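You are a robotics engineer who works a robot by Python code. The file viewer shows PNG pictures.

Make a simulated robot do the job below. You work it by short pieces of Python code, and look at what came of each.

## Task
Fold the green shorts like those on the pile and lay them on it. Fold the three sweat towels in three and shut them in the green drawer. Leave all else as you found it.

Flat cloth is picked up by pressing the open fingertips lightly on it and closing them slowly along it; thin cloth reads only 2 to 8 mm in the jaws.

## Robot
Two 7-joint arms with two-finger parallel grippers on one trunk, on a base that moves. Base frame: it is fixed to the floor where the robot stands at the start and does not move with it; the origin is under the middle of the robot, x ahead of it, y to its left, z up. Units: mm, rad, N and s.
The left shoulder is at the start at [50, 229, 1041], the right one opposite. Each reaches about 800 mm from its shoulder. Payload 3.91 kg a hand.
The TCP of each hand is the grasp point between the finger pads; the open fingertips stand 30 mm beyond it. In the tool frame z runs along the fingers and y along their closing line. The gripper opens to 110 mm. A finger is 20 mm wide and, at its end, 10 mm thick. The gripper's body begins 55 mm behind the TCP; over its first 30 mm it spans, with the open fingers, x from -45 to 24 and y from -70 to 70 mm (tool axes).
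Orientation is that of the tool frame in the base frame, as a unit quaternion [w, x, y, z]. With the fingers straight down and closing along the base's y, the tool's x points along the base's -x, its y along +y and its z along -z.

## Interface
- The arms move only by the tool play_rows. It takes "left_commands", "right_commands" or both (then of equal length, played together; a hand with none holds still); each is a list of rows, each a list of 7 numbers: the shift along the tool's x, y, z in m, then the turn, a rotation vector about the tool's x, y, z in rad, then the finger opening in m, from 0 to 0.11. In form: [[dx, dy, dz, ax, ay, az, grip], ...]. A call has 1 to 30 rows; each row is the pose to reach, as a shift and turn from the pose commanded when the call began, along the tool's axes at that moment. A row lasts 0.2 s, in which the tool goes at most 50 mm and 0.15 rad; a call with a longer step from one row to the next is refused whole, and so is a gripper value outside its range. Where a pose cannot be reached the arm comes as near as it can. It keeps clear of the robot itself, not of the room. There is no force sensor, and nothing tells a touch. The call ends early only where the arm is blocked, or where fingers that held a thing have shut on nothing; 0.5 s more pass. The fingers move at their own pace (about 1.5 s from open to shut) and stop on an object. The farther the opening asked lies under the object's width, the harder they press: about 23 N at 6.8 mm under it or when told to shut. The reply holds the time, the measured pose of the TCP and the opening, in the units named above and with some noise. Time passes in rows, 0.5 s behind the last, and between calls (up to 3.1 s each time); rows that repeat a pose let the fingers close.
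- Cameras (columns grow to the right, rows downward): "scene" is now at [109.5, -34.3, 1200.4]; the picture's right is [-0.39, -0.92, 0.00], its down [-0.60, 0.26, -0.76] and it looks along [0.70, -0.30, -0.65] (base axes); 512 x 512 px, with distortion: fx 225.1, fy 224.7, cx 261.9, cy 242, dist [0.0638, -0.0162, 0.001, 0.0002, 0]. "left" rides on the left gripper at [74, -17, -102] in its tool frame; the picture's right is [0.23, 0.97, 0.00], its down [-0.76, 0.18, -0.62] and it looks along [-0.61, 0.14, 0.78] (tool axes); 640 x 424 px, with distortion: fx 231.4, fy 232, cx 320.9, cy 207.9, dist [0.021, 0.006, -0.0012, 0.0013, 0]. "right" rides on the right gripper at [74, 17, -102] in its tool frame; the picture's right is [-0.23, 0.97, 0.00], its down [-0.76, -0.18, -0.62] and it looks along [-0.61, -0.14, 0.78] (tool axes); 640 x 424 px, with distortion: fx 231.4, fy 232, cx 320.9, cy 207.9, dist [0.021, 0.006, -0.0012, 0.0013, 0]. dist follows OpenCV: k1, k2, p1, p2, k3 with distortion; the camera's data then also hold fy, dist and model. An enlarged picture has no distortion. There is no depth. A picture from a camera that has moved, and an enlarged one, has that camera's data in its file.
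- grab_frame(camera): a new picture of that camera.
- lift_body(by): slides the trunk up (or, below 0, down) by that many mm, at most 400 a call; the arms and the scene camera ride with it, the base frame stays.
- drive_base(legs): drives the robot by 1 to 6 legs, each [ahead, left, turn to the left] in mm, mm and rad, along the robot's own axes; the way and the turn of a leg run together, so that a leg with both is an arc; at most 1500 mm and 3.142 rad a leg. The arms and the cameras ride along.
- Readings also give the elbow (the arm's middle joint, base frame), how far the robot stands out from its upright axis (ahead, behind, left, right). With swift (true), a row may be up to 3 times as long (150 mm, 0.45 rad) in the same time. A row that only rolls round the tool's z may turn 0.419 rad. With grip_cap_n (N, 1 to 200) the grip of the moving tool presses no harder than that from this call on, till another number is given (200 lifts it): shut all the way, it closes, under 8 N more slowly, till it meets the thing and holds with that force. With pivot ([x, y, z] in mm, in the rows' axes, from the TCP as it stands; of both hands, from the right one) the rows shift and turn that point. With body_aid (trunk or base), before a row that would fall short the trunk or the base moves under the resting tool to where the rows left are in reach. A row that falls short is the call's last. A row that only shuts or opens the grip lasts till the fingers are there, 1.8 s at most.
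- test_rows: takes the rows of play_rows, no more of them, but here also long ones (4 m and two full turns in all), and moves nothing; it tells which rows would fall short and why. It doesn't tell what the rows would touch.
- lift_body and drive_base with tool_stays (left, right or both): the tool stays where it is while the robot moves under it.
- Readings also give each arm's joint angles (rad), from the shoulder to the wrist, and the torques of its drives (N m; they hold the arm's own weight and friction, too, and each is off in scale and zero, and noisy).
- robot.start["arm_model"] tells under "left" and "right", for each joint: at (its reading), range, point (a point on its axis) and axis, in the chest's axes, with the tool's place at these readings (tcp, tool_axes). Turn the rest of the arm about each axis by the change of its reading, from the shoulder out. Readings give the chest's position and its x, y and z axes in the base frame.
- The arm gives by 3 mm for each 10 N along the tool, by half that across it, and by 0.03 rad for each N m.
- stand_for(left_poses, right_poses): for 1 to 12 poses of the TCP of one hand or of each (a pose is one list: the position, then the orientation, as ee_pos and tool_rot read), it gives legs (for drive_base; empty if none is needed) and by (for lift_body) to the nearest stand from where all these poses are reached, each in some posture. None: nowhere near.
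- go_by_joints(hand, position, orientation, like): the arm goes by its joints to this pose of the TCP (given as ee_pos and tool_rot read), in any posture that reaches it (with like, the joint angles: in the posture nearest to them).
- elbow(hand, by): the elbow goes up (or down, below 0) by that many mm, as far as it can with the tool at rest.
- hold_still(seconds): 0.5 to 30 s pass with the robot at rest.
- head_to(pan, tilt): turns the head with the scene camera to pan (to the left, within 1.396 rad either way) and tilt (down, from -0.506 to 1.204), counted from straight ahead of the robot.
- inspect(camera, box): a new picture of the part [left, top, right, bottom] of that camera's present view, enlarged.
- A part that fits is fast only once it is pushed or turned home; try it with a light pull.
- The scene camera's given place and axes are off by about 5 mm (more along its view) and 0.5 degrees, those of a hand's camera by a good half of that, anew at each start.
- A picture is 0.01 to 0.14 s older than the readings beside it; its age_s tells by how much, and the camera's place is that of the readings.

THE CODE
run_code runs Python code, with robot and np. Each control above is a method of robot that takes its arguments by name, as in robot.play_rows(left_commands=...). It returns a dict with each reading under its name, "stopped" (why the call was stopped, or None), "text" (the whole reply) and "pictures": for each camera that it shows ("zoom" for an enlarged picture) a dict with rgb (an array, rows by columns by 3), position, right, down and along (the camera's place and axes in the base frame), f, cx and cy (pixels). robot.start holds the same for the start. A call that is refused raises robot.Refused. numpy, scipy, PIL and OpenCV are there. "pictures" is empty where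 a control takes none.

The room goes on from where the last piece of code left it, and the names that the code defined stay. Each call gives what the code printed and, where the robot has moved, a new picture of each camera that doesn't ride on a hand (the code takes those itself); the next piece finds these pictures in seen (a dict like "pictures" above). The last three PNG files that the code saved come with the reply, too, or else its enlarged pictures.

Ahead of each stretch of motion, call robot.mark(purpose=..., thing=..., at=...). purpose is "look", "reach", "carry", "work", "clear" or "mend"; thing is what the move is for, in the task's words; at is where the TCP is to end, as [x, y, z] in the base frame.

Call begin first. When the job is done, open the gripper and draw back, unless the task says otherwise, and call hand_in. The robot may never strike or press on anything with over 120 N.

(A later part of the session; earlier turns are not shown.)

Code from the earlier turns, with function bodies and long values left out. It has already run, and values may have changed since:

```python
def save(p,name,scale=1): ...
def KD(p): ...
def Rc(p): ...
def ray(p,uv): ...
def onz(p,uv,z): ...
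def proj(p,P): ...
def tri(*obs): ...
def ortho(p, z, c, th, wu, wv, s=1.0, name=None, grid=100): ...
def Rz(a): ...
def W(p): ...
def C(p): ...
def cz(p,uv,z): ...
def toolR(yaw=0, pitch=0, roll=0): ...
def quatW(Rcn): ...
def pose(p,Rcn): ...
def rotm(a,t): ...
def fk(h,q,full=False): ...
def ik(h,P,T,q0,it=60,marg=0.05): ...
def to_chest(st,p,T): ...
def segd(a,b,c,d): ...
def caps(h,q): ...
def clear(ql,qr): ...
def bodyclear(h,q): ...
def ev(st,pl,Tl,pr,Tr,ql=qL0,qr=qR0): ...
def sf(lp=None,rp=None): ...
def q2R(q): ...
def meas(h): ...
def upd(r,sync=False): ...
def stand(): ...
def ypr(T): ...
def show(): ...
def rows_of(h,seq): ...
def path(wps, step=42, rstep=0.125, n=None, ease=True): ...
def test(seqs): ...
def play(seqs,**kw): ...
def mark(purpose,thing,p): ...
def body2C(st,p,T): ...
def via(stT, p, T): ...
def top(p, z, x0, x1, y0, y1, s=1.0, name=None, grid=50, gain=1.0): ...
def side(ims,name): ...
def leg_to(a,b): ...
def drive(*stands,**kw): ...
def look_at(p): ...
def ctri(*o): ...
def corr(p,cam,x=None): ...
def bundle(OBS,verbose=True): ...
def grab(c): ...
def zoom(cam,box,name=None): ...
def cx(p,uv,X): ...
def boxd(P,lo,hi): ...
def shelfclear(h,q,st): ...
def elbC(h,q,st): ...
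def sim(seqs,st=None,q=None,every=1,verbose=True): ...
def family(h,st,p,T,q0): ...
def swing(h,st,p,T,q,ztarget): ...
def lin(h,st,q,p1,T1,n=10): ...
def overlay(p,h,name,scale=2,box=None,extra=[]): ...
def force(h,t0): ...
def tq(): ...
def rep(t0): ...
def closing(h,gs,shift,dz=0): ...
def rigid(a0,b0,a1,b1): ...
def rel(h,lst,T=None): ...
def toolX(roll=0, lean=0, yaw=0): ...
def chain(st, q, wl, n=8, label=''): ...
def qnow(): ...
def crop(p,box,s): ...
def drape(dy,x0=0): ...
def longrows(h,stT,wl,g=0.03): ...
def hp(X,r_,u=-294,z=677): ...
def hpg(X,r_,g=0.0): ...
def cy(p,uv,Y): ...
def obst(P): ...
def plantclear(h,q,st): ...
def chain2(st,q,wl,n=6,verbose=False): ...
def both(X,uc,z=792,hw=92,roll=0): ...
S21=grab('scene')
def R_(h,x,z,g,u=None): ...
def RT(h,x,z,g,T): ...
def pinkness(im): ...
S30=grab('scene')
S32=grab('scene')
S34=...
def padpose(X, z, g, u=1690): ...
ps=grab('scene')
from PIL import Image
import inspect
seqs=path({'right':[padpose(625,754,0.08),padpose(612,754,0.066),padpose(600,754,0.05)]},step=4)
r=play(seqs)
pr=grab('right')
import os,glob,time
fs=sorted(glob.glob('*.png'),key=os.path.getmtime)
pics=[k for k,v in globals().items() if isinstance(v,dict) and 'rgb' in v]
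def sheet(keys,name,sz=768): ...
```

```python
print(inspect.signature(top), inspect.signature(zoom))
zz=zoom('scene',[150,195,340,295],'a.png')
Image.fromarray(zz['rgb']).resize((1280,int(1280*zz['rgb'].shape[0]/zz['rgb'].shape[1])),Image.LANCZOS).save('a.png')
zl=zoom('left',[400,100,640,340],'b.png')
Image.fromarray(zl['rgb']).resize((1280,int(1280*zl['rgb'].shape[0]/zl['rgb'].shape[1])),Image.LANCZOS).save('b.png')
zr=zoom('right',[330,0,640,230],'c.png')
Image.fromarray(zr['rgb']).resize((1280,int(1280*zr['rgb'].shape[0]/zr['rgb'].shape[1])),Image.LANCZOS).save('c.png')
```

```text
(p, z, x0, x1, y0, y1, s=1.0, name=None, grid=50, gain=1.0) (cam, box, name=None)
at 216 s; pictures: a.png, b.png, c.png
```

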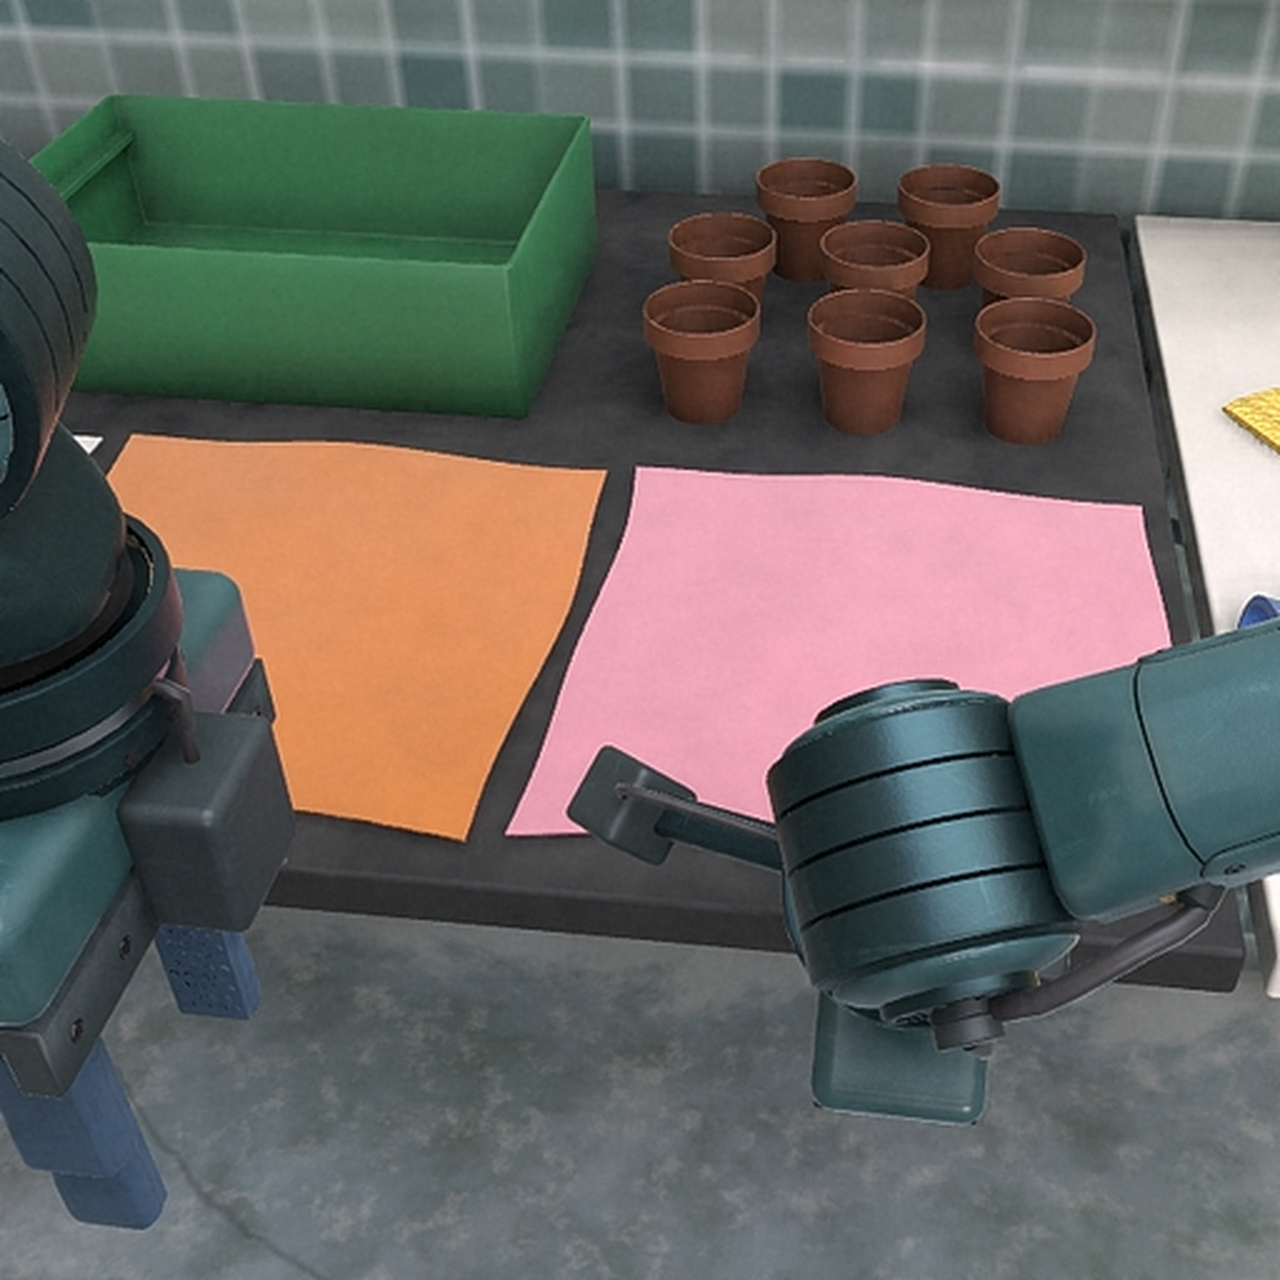

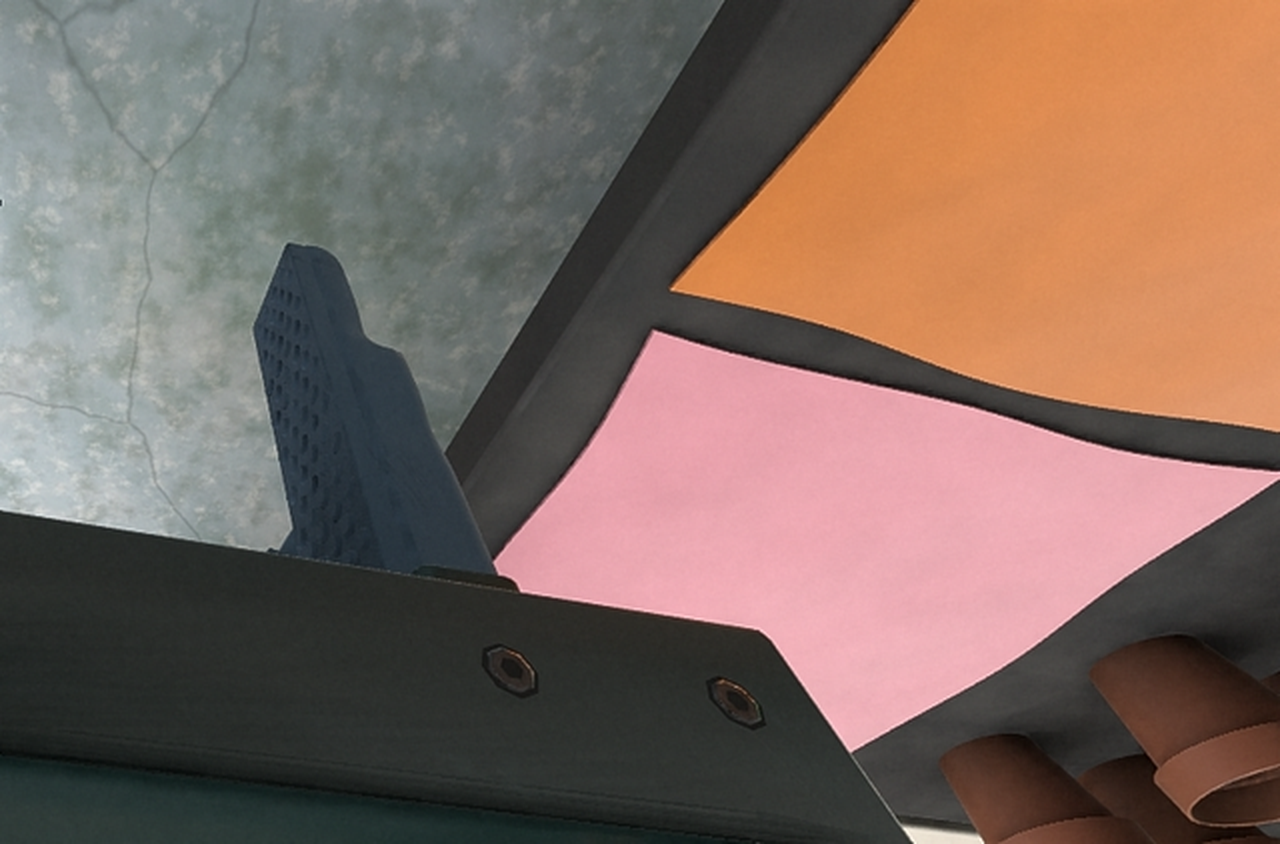

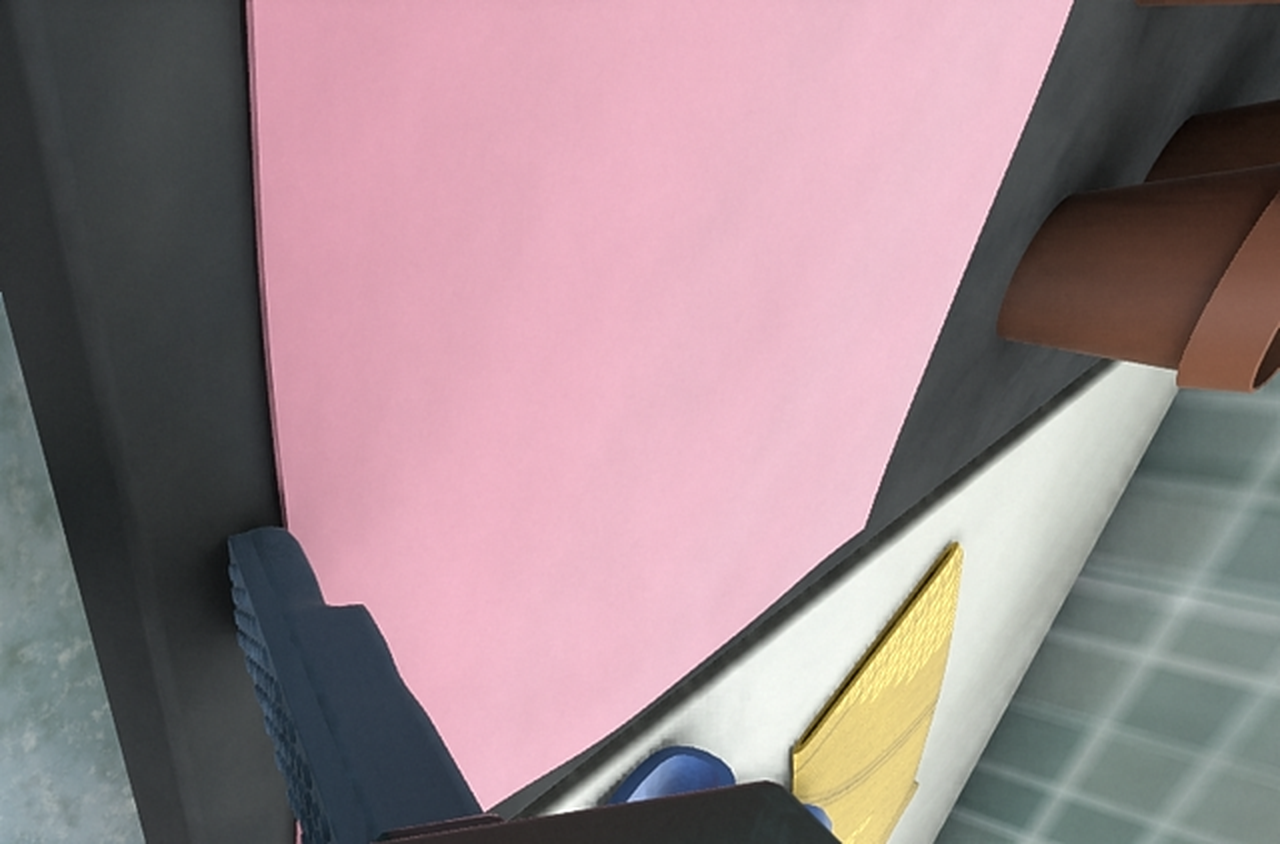

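```python
sheet(['b','c','Z3','Z5'],'a.png')
sheet(['S15','S17','S18','S19'],'b.png')
sheet(['z','zp','Z1','Z2'],'c.png')
```

```text
at 216 s; pictures: a.png, b.png, c.png
```

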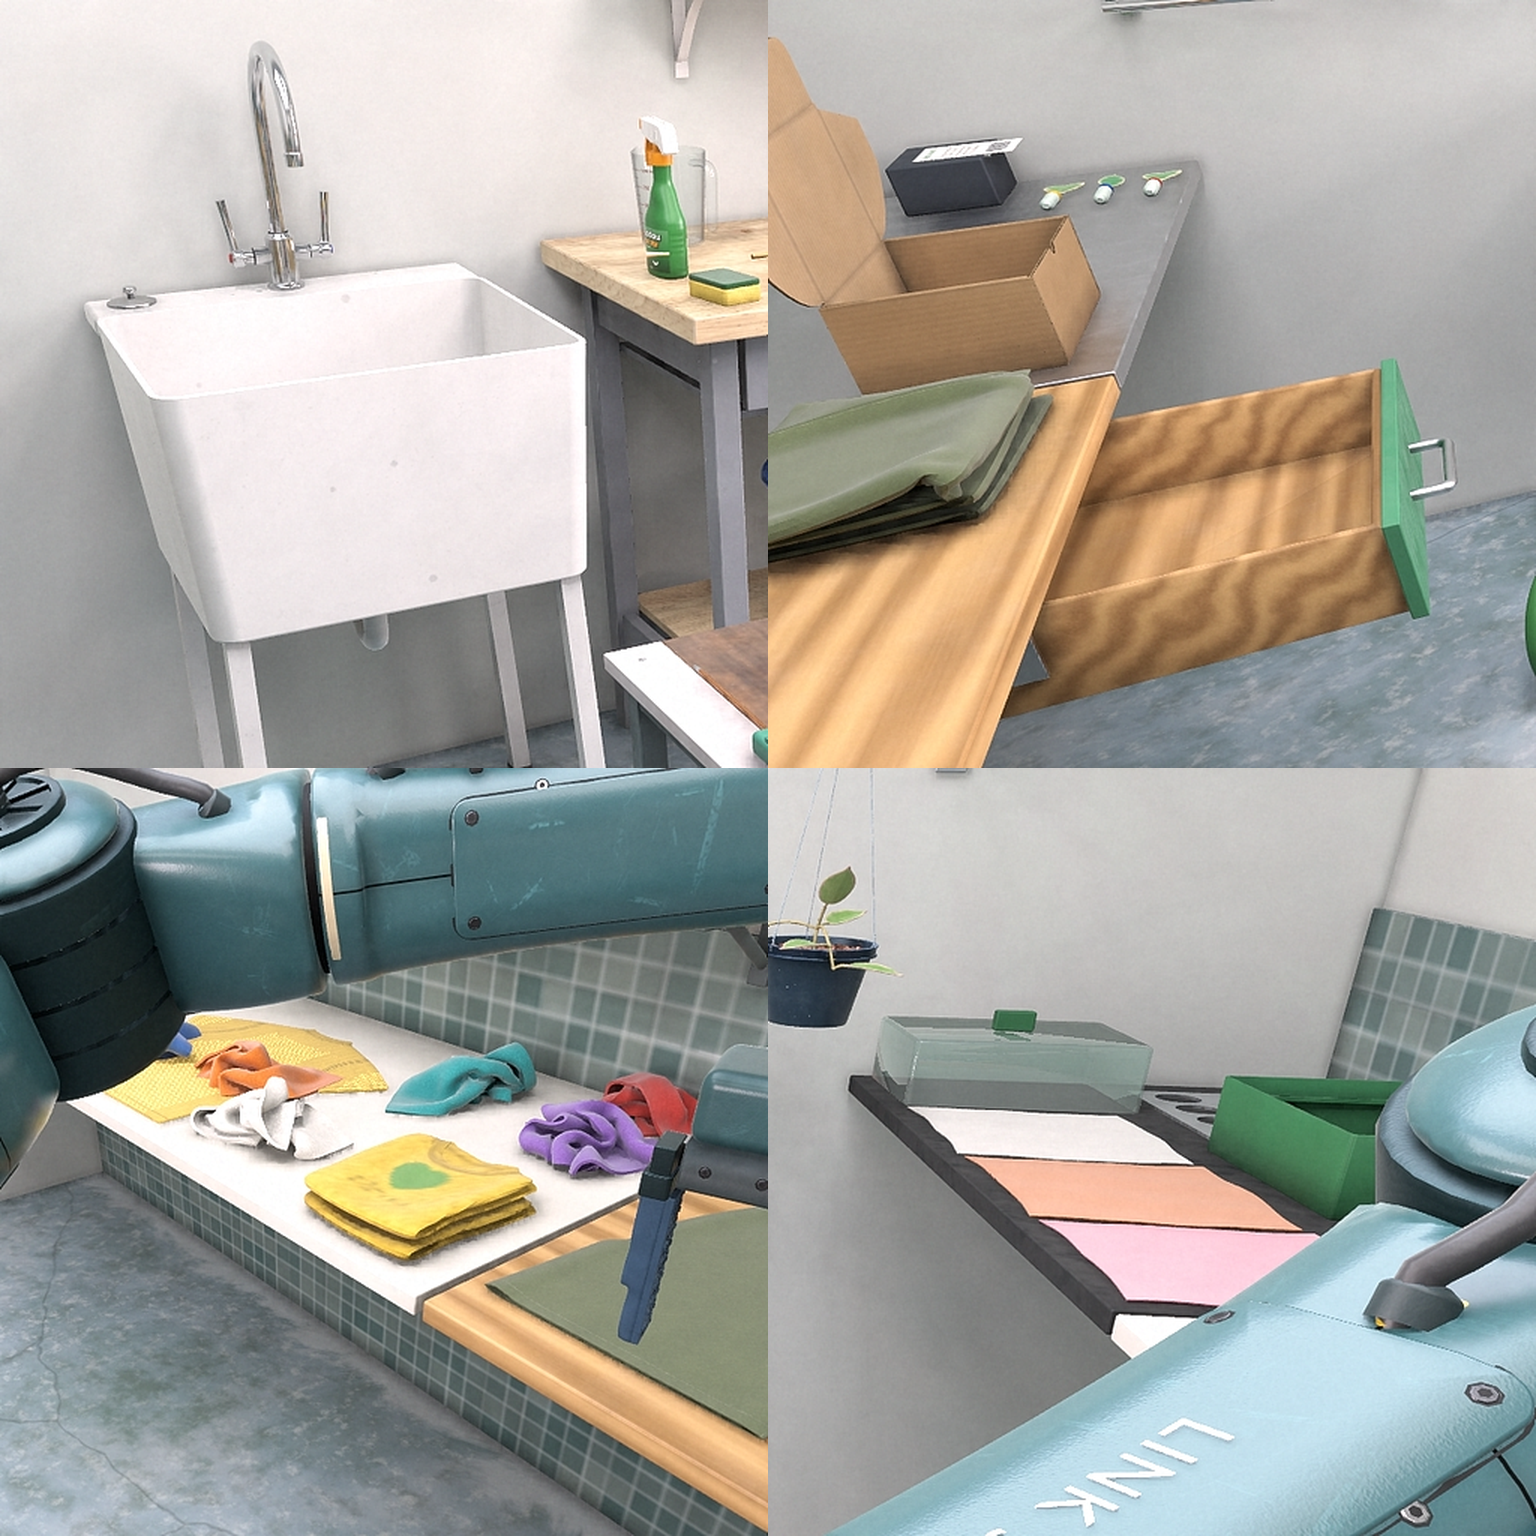

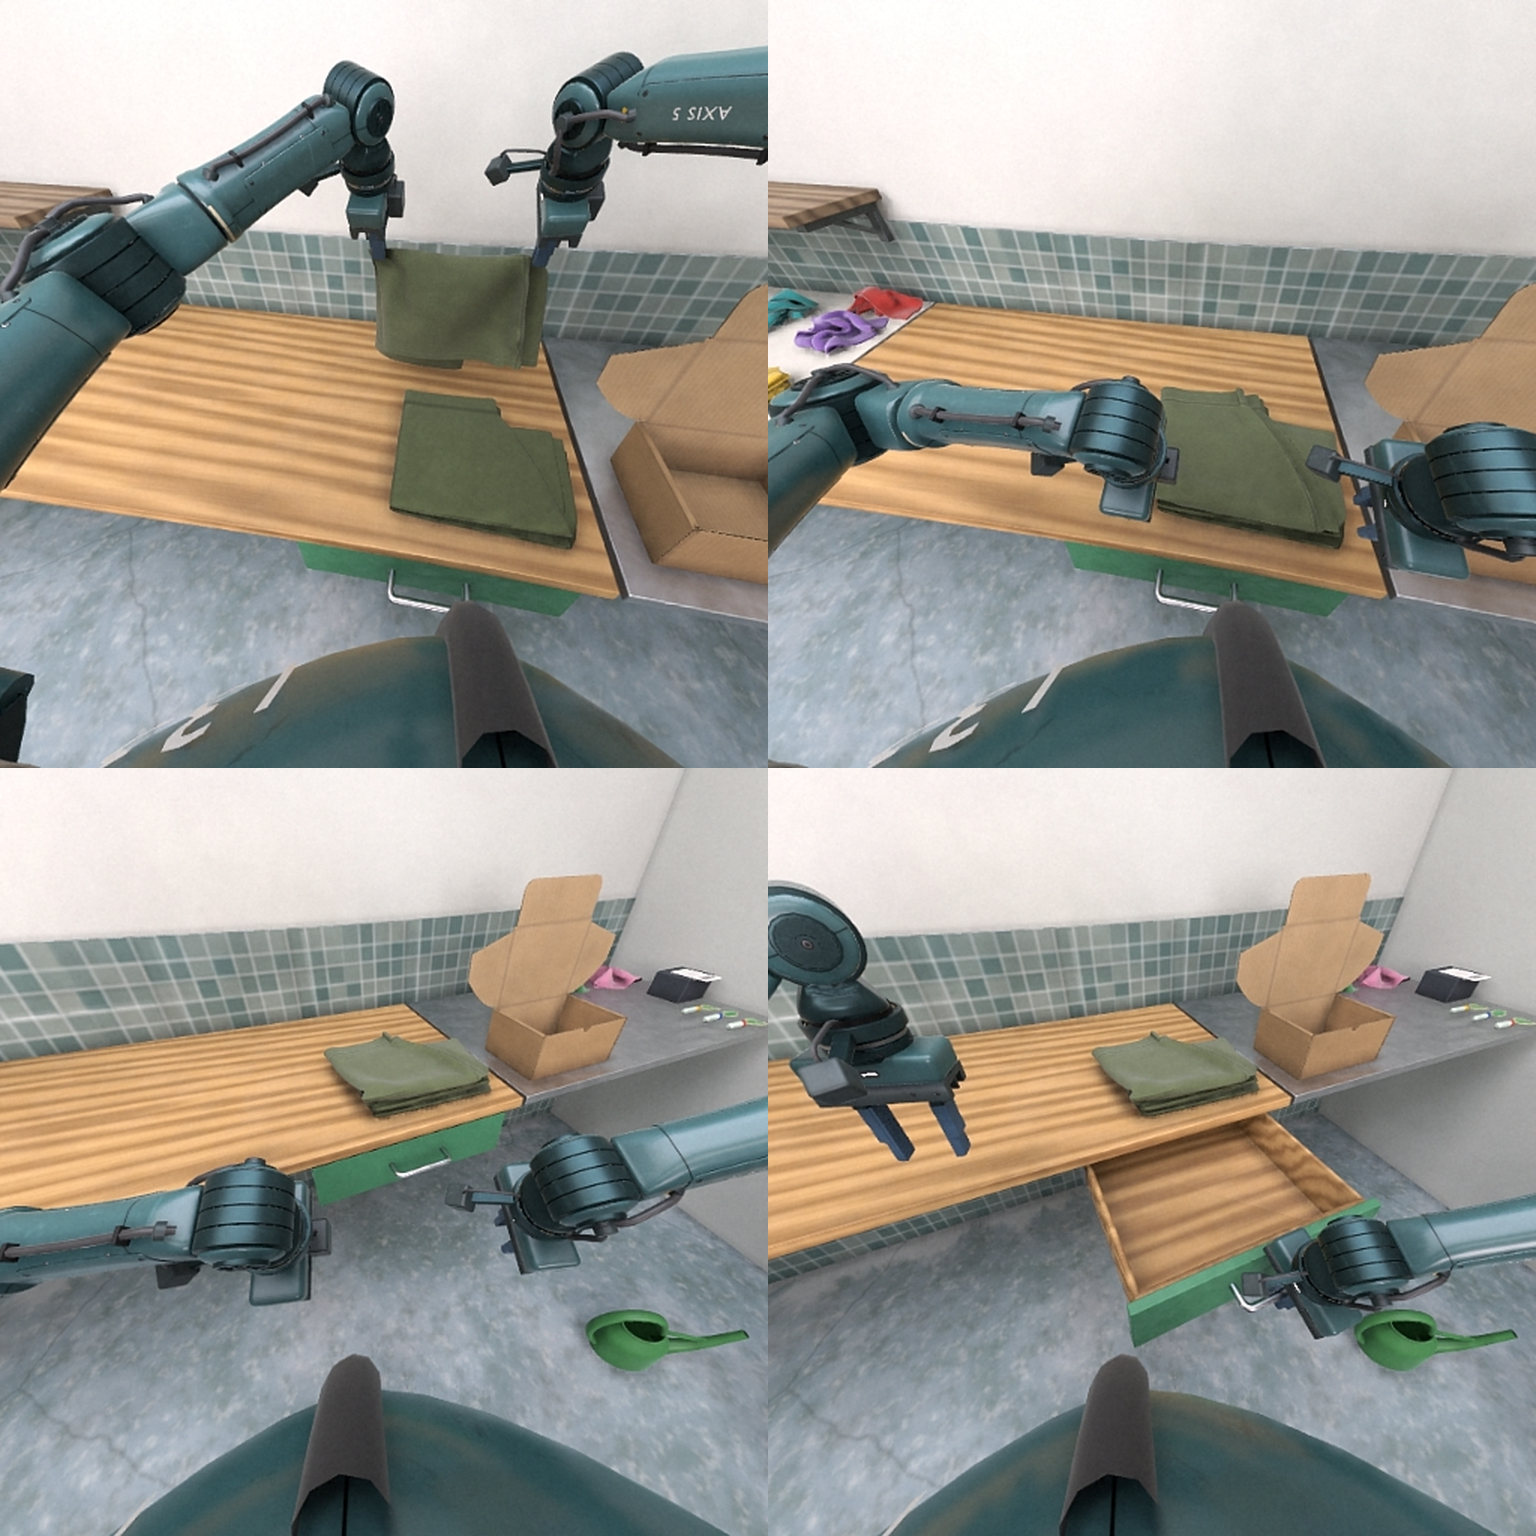

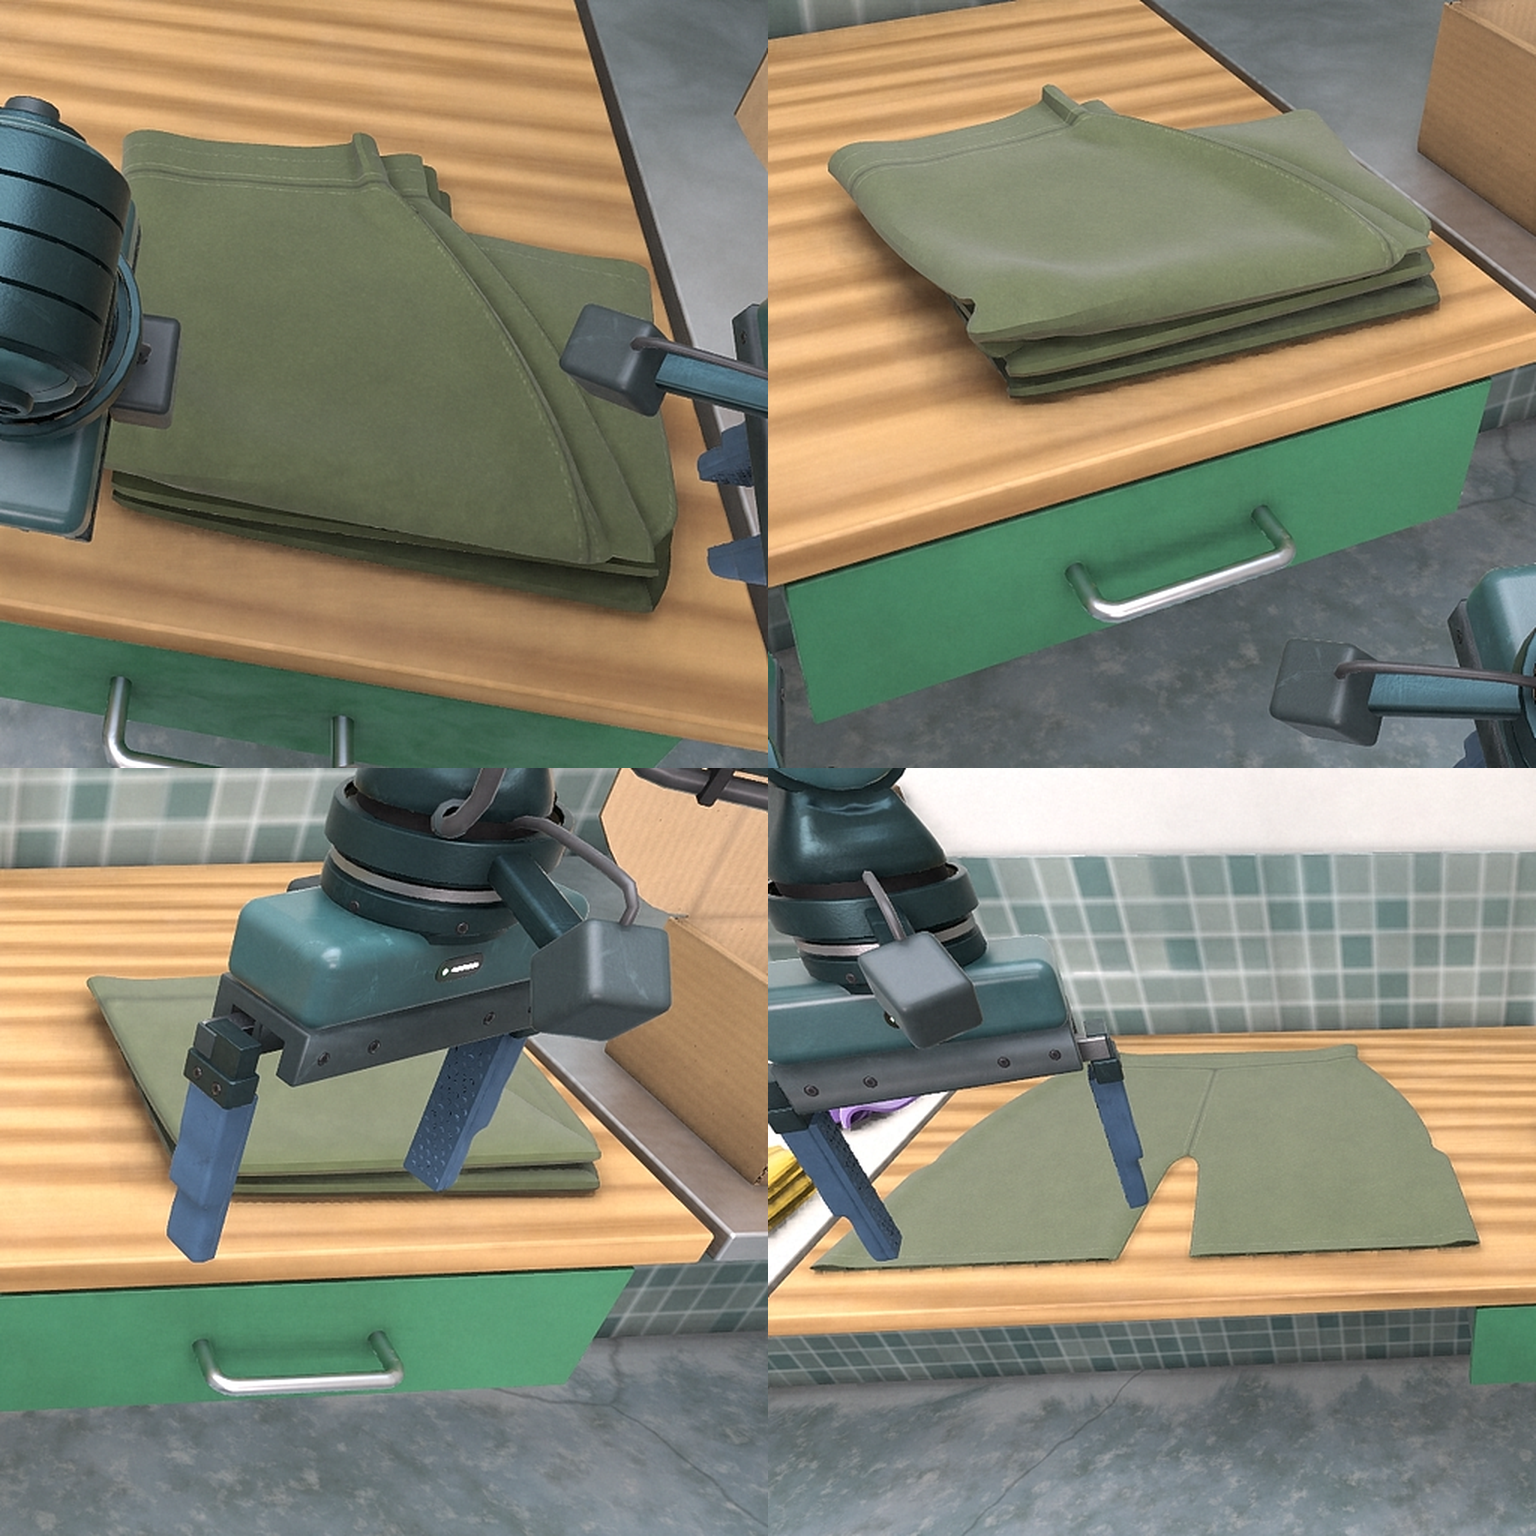

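```python
def crop(k,box,sz):
    im=Image.fromarray(globals()[k]['rgb']).crop(box); return im.resize((sz,int(sz*im.size[1]/im.size[0])),Image.LANCZOS)
Wd=Image.new('RGB',(1536,1536))
Wd.paste(crop('S34',(205,140,345,260),768),(0,0))
Wd.paste(crop('S34',(375,170,512,260),768),(768,0))
Wd.paste(crop('S31',(50,150,230,260),768),(0,768))
Wd.paste(crop('S31',(245,190,395,250),768),(768,768))
Wd.paste(crop('S30',(260,150,345,205),600),(768,1100))
Wd.save('a.png')
for k in ['za','zb','zb2','zb3','zb4','zd','zr','Z4','Zs','Zs2']:
    pass
sheet(['za','zb','zb3','zd'],'b.png')
```

```text
at 216 s; pictures: a.png, b.png
```

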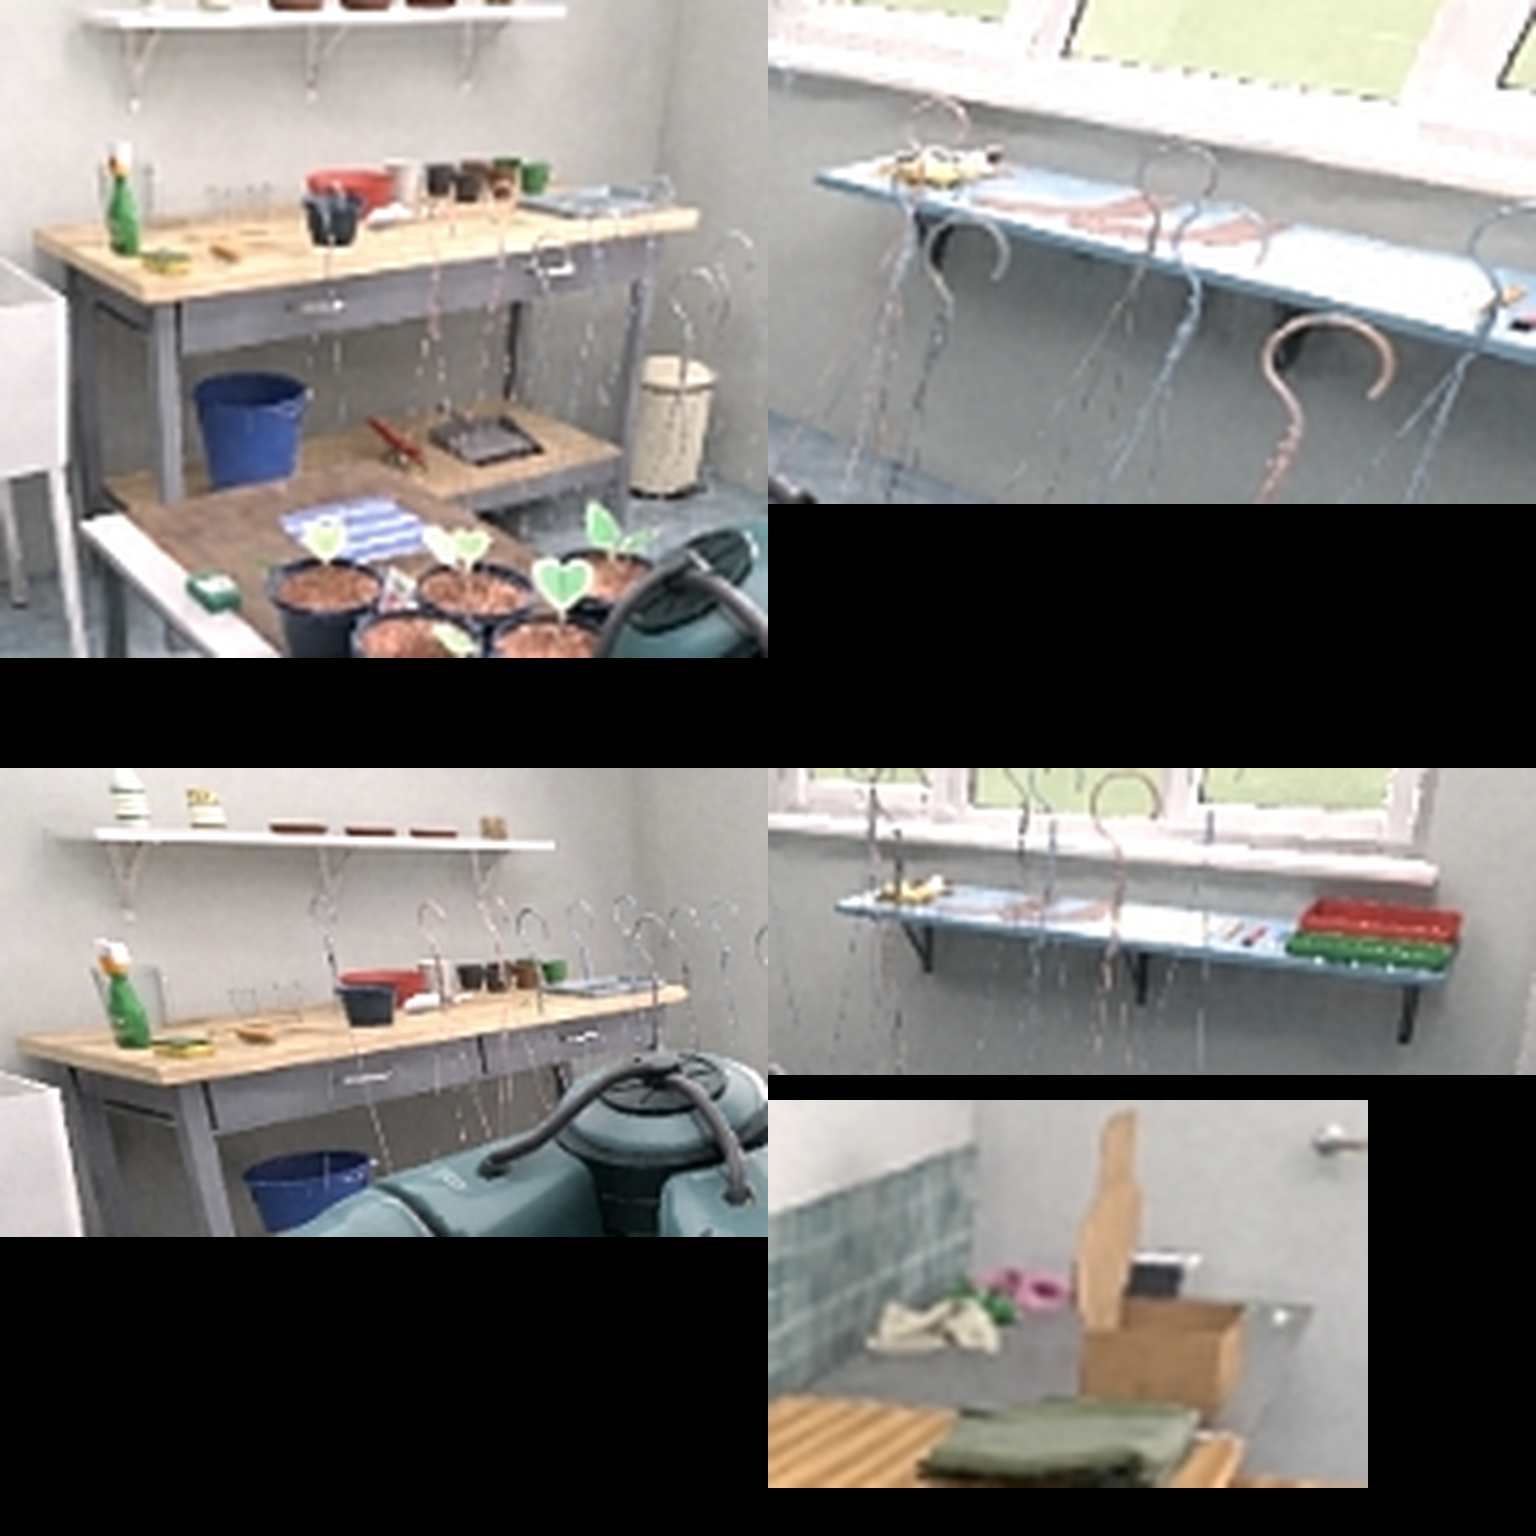

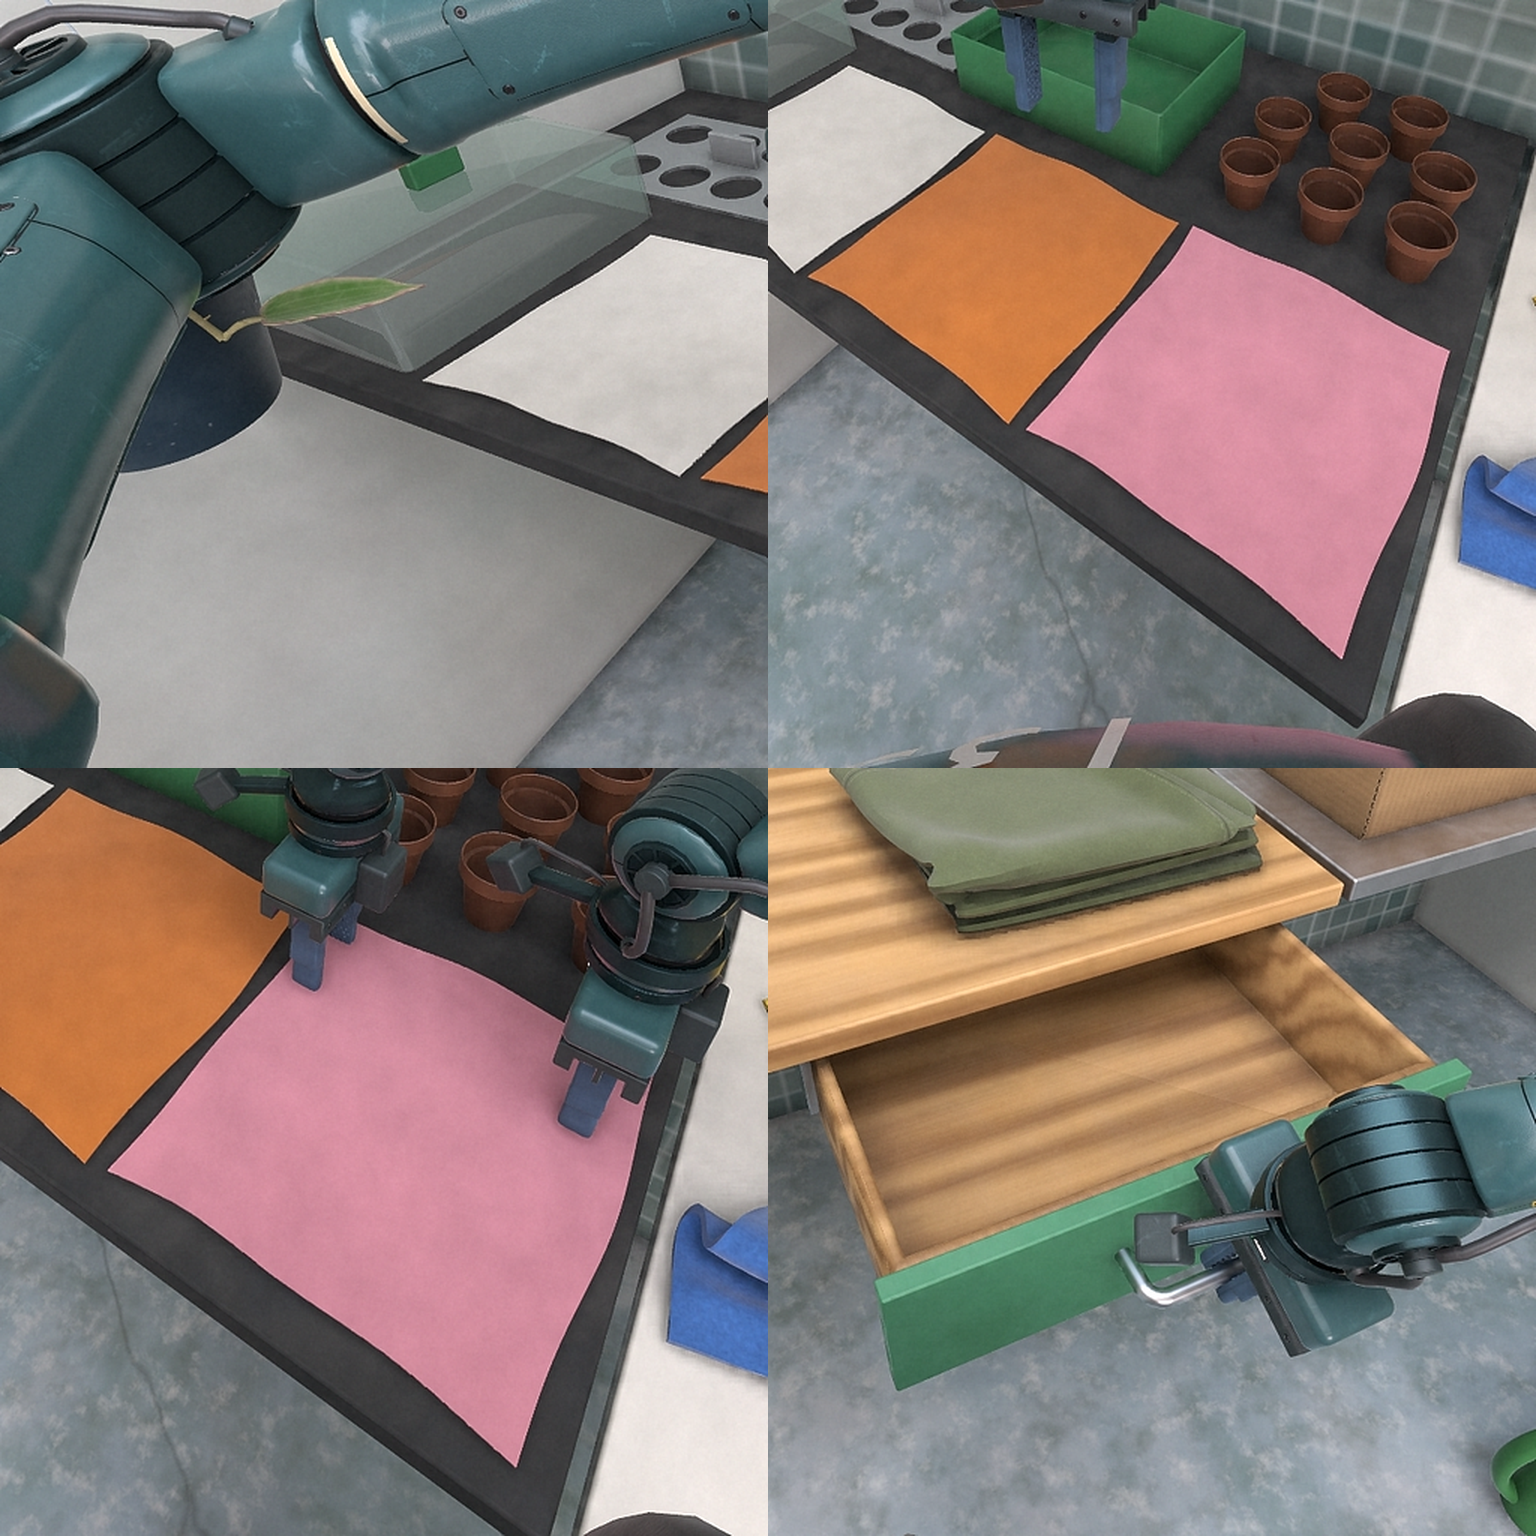

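```python
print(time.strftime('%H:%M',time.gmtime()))
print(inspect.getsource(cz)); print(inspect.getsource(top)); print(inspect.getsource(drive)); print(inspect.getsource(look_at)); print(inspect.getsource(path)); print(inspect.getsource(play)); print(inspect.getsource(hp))
def px(x,y): return (205+x*140/768,140+y*140/768)
for z_ in (700,760,820):
    print(z_,[np.round(cz(S34,*px(*p),z_)) for p in [(280,518),(385,497),(445,540),(335,565),(82,522),(380,462)]])
```

```text
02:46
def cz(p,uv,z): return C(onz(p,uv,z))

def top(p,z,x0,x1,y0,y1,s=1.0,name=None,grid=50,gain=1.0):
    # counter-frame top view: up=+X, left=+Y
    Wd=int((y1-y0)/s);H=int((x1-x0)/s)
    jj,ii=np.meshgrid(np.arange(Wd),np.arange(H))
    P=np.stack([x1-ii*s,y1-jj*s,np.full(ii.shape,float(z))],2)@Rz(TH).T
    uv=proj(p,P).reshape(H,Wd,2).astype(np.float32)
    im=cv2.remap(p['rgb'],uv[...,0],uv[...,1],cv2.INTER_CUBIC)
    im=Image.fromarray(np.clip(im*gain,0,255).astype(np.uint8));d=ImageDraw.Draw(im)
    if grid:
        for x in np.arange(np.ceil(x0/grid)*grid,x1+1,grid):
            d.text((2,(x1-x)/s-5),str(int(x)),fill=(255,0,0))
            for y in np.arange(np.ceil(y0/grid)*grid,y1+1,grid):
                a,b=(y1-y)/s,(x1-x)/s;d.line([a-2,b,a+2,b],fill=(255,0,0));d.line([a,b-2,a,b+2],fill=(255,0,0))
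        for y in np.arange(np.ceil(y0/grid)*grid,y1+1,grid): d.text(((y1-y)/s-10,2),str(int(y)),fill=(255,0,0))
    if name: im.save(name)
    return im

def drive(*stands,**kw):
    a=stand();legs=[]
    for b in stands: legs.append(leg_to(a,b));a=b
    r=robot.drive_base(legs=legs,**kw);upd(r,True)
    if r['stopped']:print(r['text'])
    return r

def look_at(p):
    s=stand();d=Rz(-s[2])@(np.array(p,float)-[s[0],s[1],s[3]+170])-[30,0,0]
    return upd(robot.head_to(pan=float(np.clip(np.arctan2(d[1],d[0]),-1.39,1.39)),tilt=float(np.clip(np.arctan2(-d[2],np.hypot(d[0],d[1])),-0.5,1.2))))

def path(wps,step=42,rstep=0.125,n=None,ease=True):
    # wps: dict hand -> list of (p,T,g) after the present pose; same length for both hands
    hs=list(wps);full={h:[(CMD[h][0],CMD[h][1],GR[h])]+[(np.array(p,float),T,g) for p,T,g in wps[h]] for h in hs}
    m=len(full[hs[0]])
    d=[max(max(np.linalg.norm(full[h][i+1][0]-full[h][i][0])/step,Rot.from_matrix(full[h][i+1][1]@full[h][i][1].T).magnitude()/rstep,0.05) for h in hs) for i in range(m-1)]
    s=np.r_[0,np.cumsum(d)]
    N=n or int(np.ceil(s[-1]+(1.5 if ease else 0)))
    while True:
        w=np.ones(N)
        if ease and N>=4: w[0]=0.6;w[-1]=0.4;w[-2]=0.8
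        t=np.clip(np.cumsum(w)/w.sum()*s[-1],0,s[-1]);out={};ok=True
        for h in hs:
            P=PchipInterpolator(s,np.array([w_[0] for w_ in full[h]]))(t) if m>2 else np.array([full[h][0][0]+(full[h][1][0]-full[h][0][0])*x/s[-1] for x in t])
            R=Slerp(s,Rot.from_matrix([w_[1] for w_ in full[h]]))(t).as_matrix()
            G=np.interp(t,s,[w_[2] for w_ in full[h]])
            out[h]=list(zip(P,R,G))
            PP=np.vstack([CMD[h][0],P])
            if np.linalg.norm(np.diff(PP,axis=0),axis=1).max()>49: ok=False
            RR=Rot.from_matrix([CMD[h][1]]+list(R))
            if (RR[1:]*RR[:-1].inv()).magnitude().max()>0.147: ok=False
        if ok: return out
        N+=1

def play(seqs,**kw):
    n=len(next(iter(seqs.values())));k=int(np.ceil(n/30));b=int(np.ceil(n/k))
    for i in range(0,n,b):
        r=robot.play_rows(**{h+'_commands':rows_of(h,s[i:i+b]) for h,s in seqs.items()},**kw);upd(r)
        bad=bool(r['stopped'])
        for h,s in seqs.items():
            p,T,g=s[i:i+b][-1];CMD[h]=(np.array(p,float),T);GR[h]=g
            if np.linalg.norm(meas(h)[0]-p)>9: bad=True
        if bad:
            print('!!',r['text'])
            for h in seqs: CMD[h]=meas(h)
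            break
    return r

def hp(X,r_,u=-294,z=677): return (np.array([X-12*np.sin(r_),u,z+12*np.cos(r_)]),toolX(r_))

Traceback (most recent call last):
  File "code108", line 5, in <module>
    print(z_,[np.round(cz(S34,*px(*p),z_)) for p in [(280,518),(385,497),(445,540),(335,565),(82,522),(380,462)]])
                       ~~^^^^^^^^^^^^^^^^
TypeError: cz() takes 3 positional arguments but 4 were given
at 216 s; pictures: none, as the robot has not moved
```

```python
for z_ in (700,760,820):
    print(z_,[np.round(cz(S34,px(*p),z_)) for p in [(280,518),(385,497),(445,540),(335,565),(82,522),(380,462)]])
print(r['text'])
im=crop('S34',(245,220,300,255),1100); im.save('a.png')
```

```text
700 [array([-658., -162.,  700.]), array([-840., -150.,  700.]), array([-827.,   27.,  700.]), array([-646.,   17.,  700.]), array([-396., -298.,  700.]), array([-915., -279.,  700.])]
760 [array([-594.,  -44.,  760.]), array([-761.,  -32.,  760.]), array([-749.,  131.,  760.]), array([-583.,  121.,  760.]), array([-352., -169.,  760.]), array([-830., -152.,  760.])]
820 [array([-529.,   75.,  820.]), array([-681.,   85.,  820.]), array([-671.,  234.,  820.]), array([-519.,  225.,  820.]), array([-308.,  -40.,  820.]), array([-745.,  -24.,  820.])]
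time: 216.2
left_ee_pos: [1041.6, 1621.2, 875.7]
left_tool_rot: [0.001, 0.819, 0.574, -0.001]
left_opening: 50.1
left_joint angles: [1.969, 0.963, -1.859, 2.3, 1.768, -1.452, -0.278]
left_joint torques: [9.19, -1.51, 5.14, -1.25, -0.05, -0.08, -0.08]
left_elbow: [1043.1, 1921.1, 1096.1]
right_ee_pos: [1099.2, 1402.9, 768.1]
right_tool_rot: [0.224, 0.787, 0.552, 0.16]
right_opening: 51.7
right_joint angles: [1.726, 0.169, -2.049, 1.852, -2.143, 1.203, 0.323]
right_joint torques: [12.88, -0.31, 6.06, 0.94, 1.0, -0.35, -0.02]
right_elbow: [911.0, 1185.0, 1066.0]
right joints allow a turn about the tool's z of: [3.316, -3.665]
trunk travel left (down, up): [-246.0, 257.0]
robot x, y, heading: [666.1, 1552.1, -0.348]
stands out: [510.0, 300.0, 540.0, 320.0]
chest position: [665.9, 1554.8, 1027.1]
chest axes: [[0.9403, -0.3404, 0.0001], [0.3404, 0.9403, 0.0], [-0.0001, 0.0001, 1.0]]
head pan, tilt: [0.119, 0.674]
at 216 s; pictures: a.png
```

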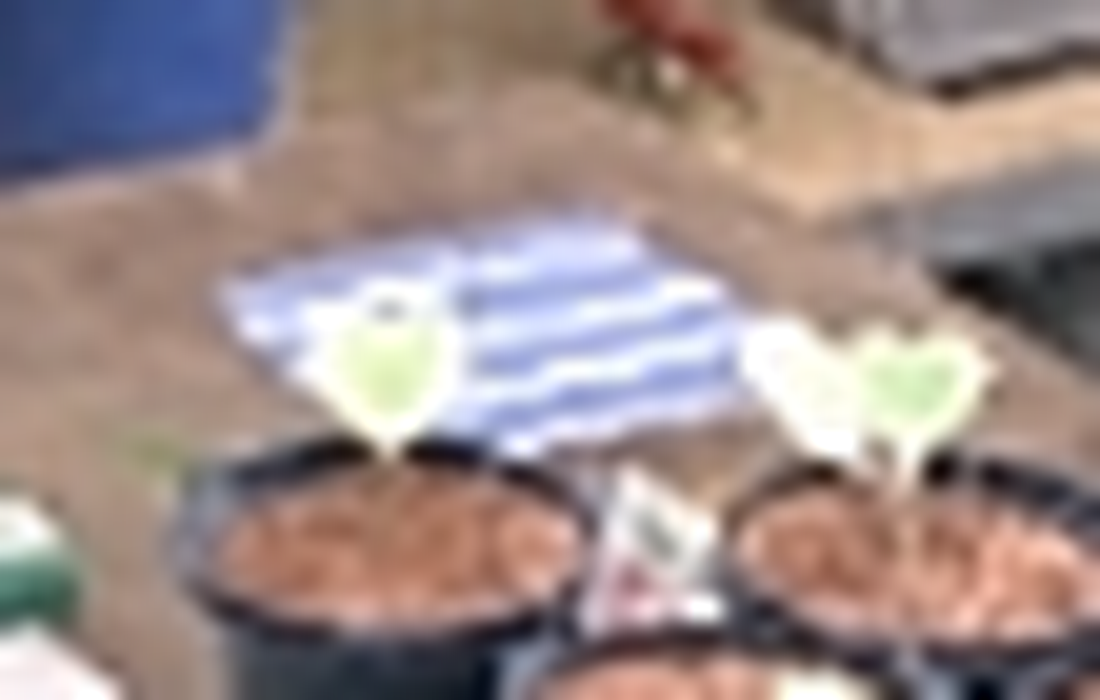

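```python
ims=[top(S30,785,560,1230,800,1620,s=1.0),top(S32,785,560,1230,560,1380,s=1.0),top(ps,785,560,1230,800,1620,s=1.0),top(S21,785,560,1230,800,1620,s=1.0)]
Wd=Image.new('RGB',(1640,1340))
for i,im in enumerate(ims): Wd.paste(im,((i%2)*820,(i//2)*670))
Wd.save('a.png')
zz=zoom('scene',[320,180,512,310],'b.png')
Image.fromarray(zz['rgb']).resize((1024,1024),Image.LANCZOS).save('b.png')
```

```text
at 216 s; pictures: a.png, b.png
```

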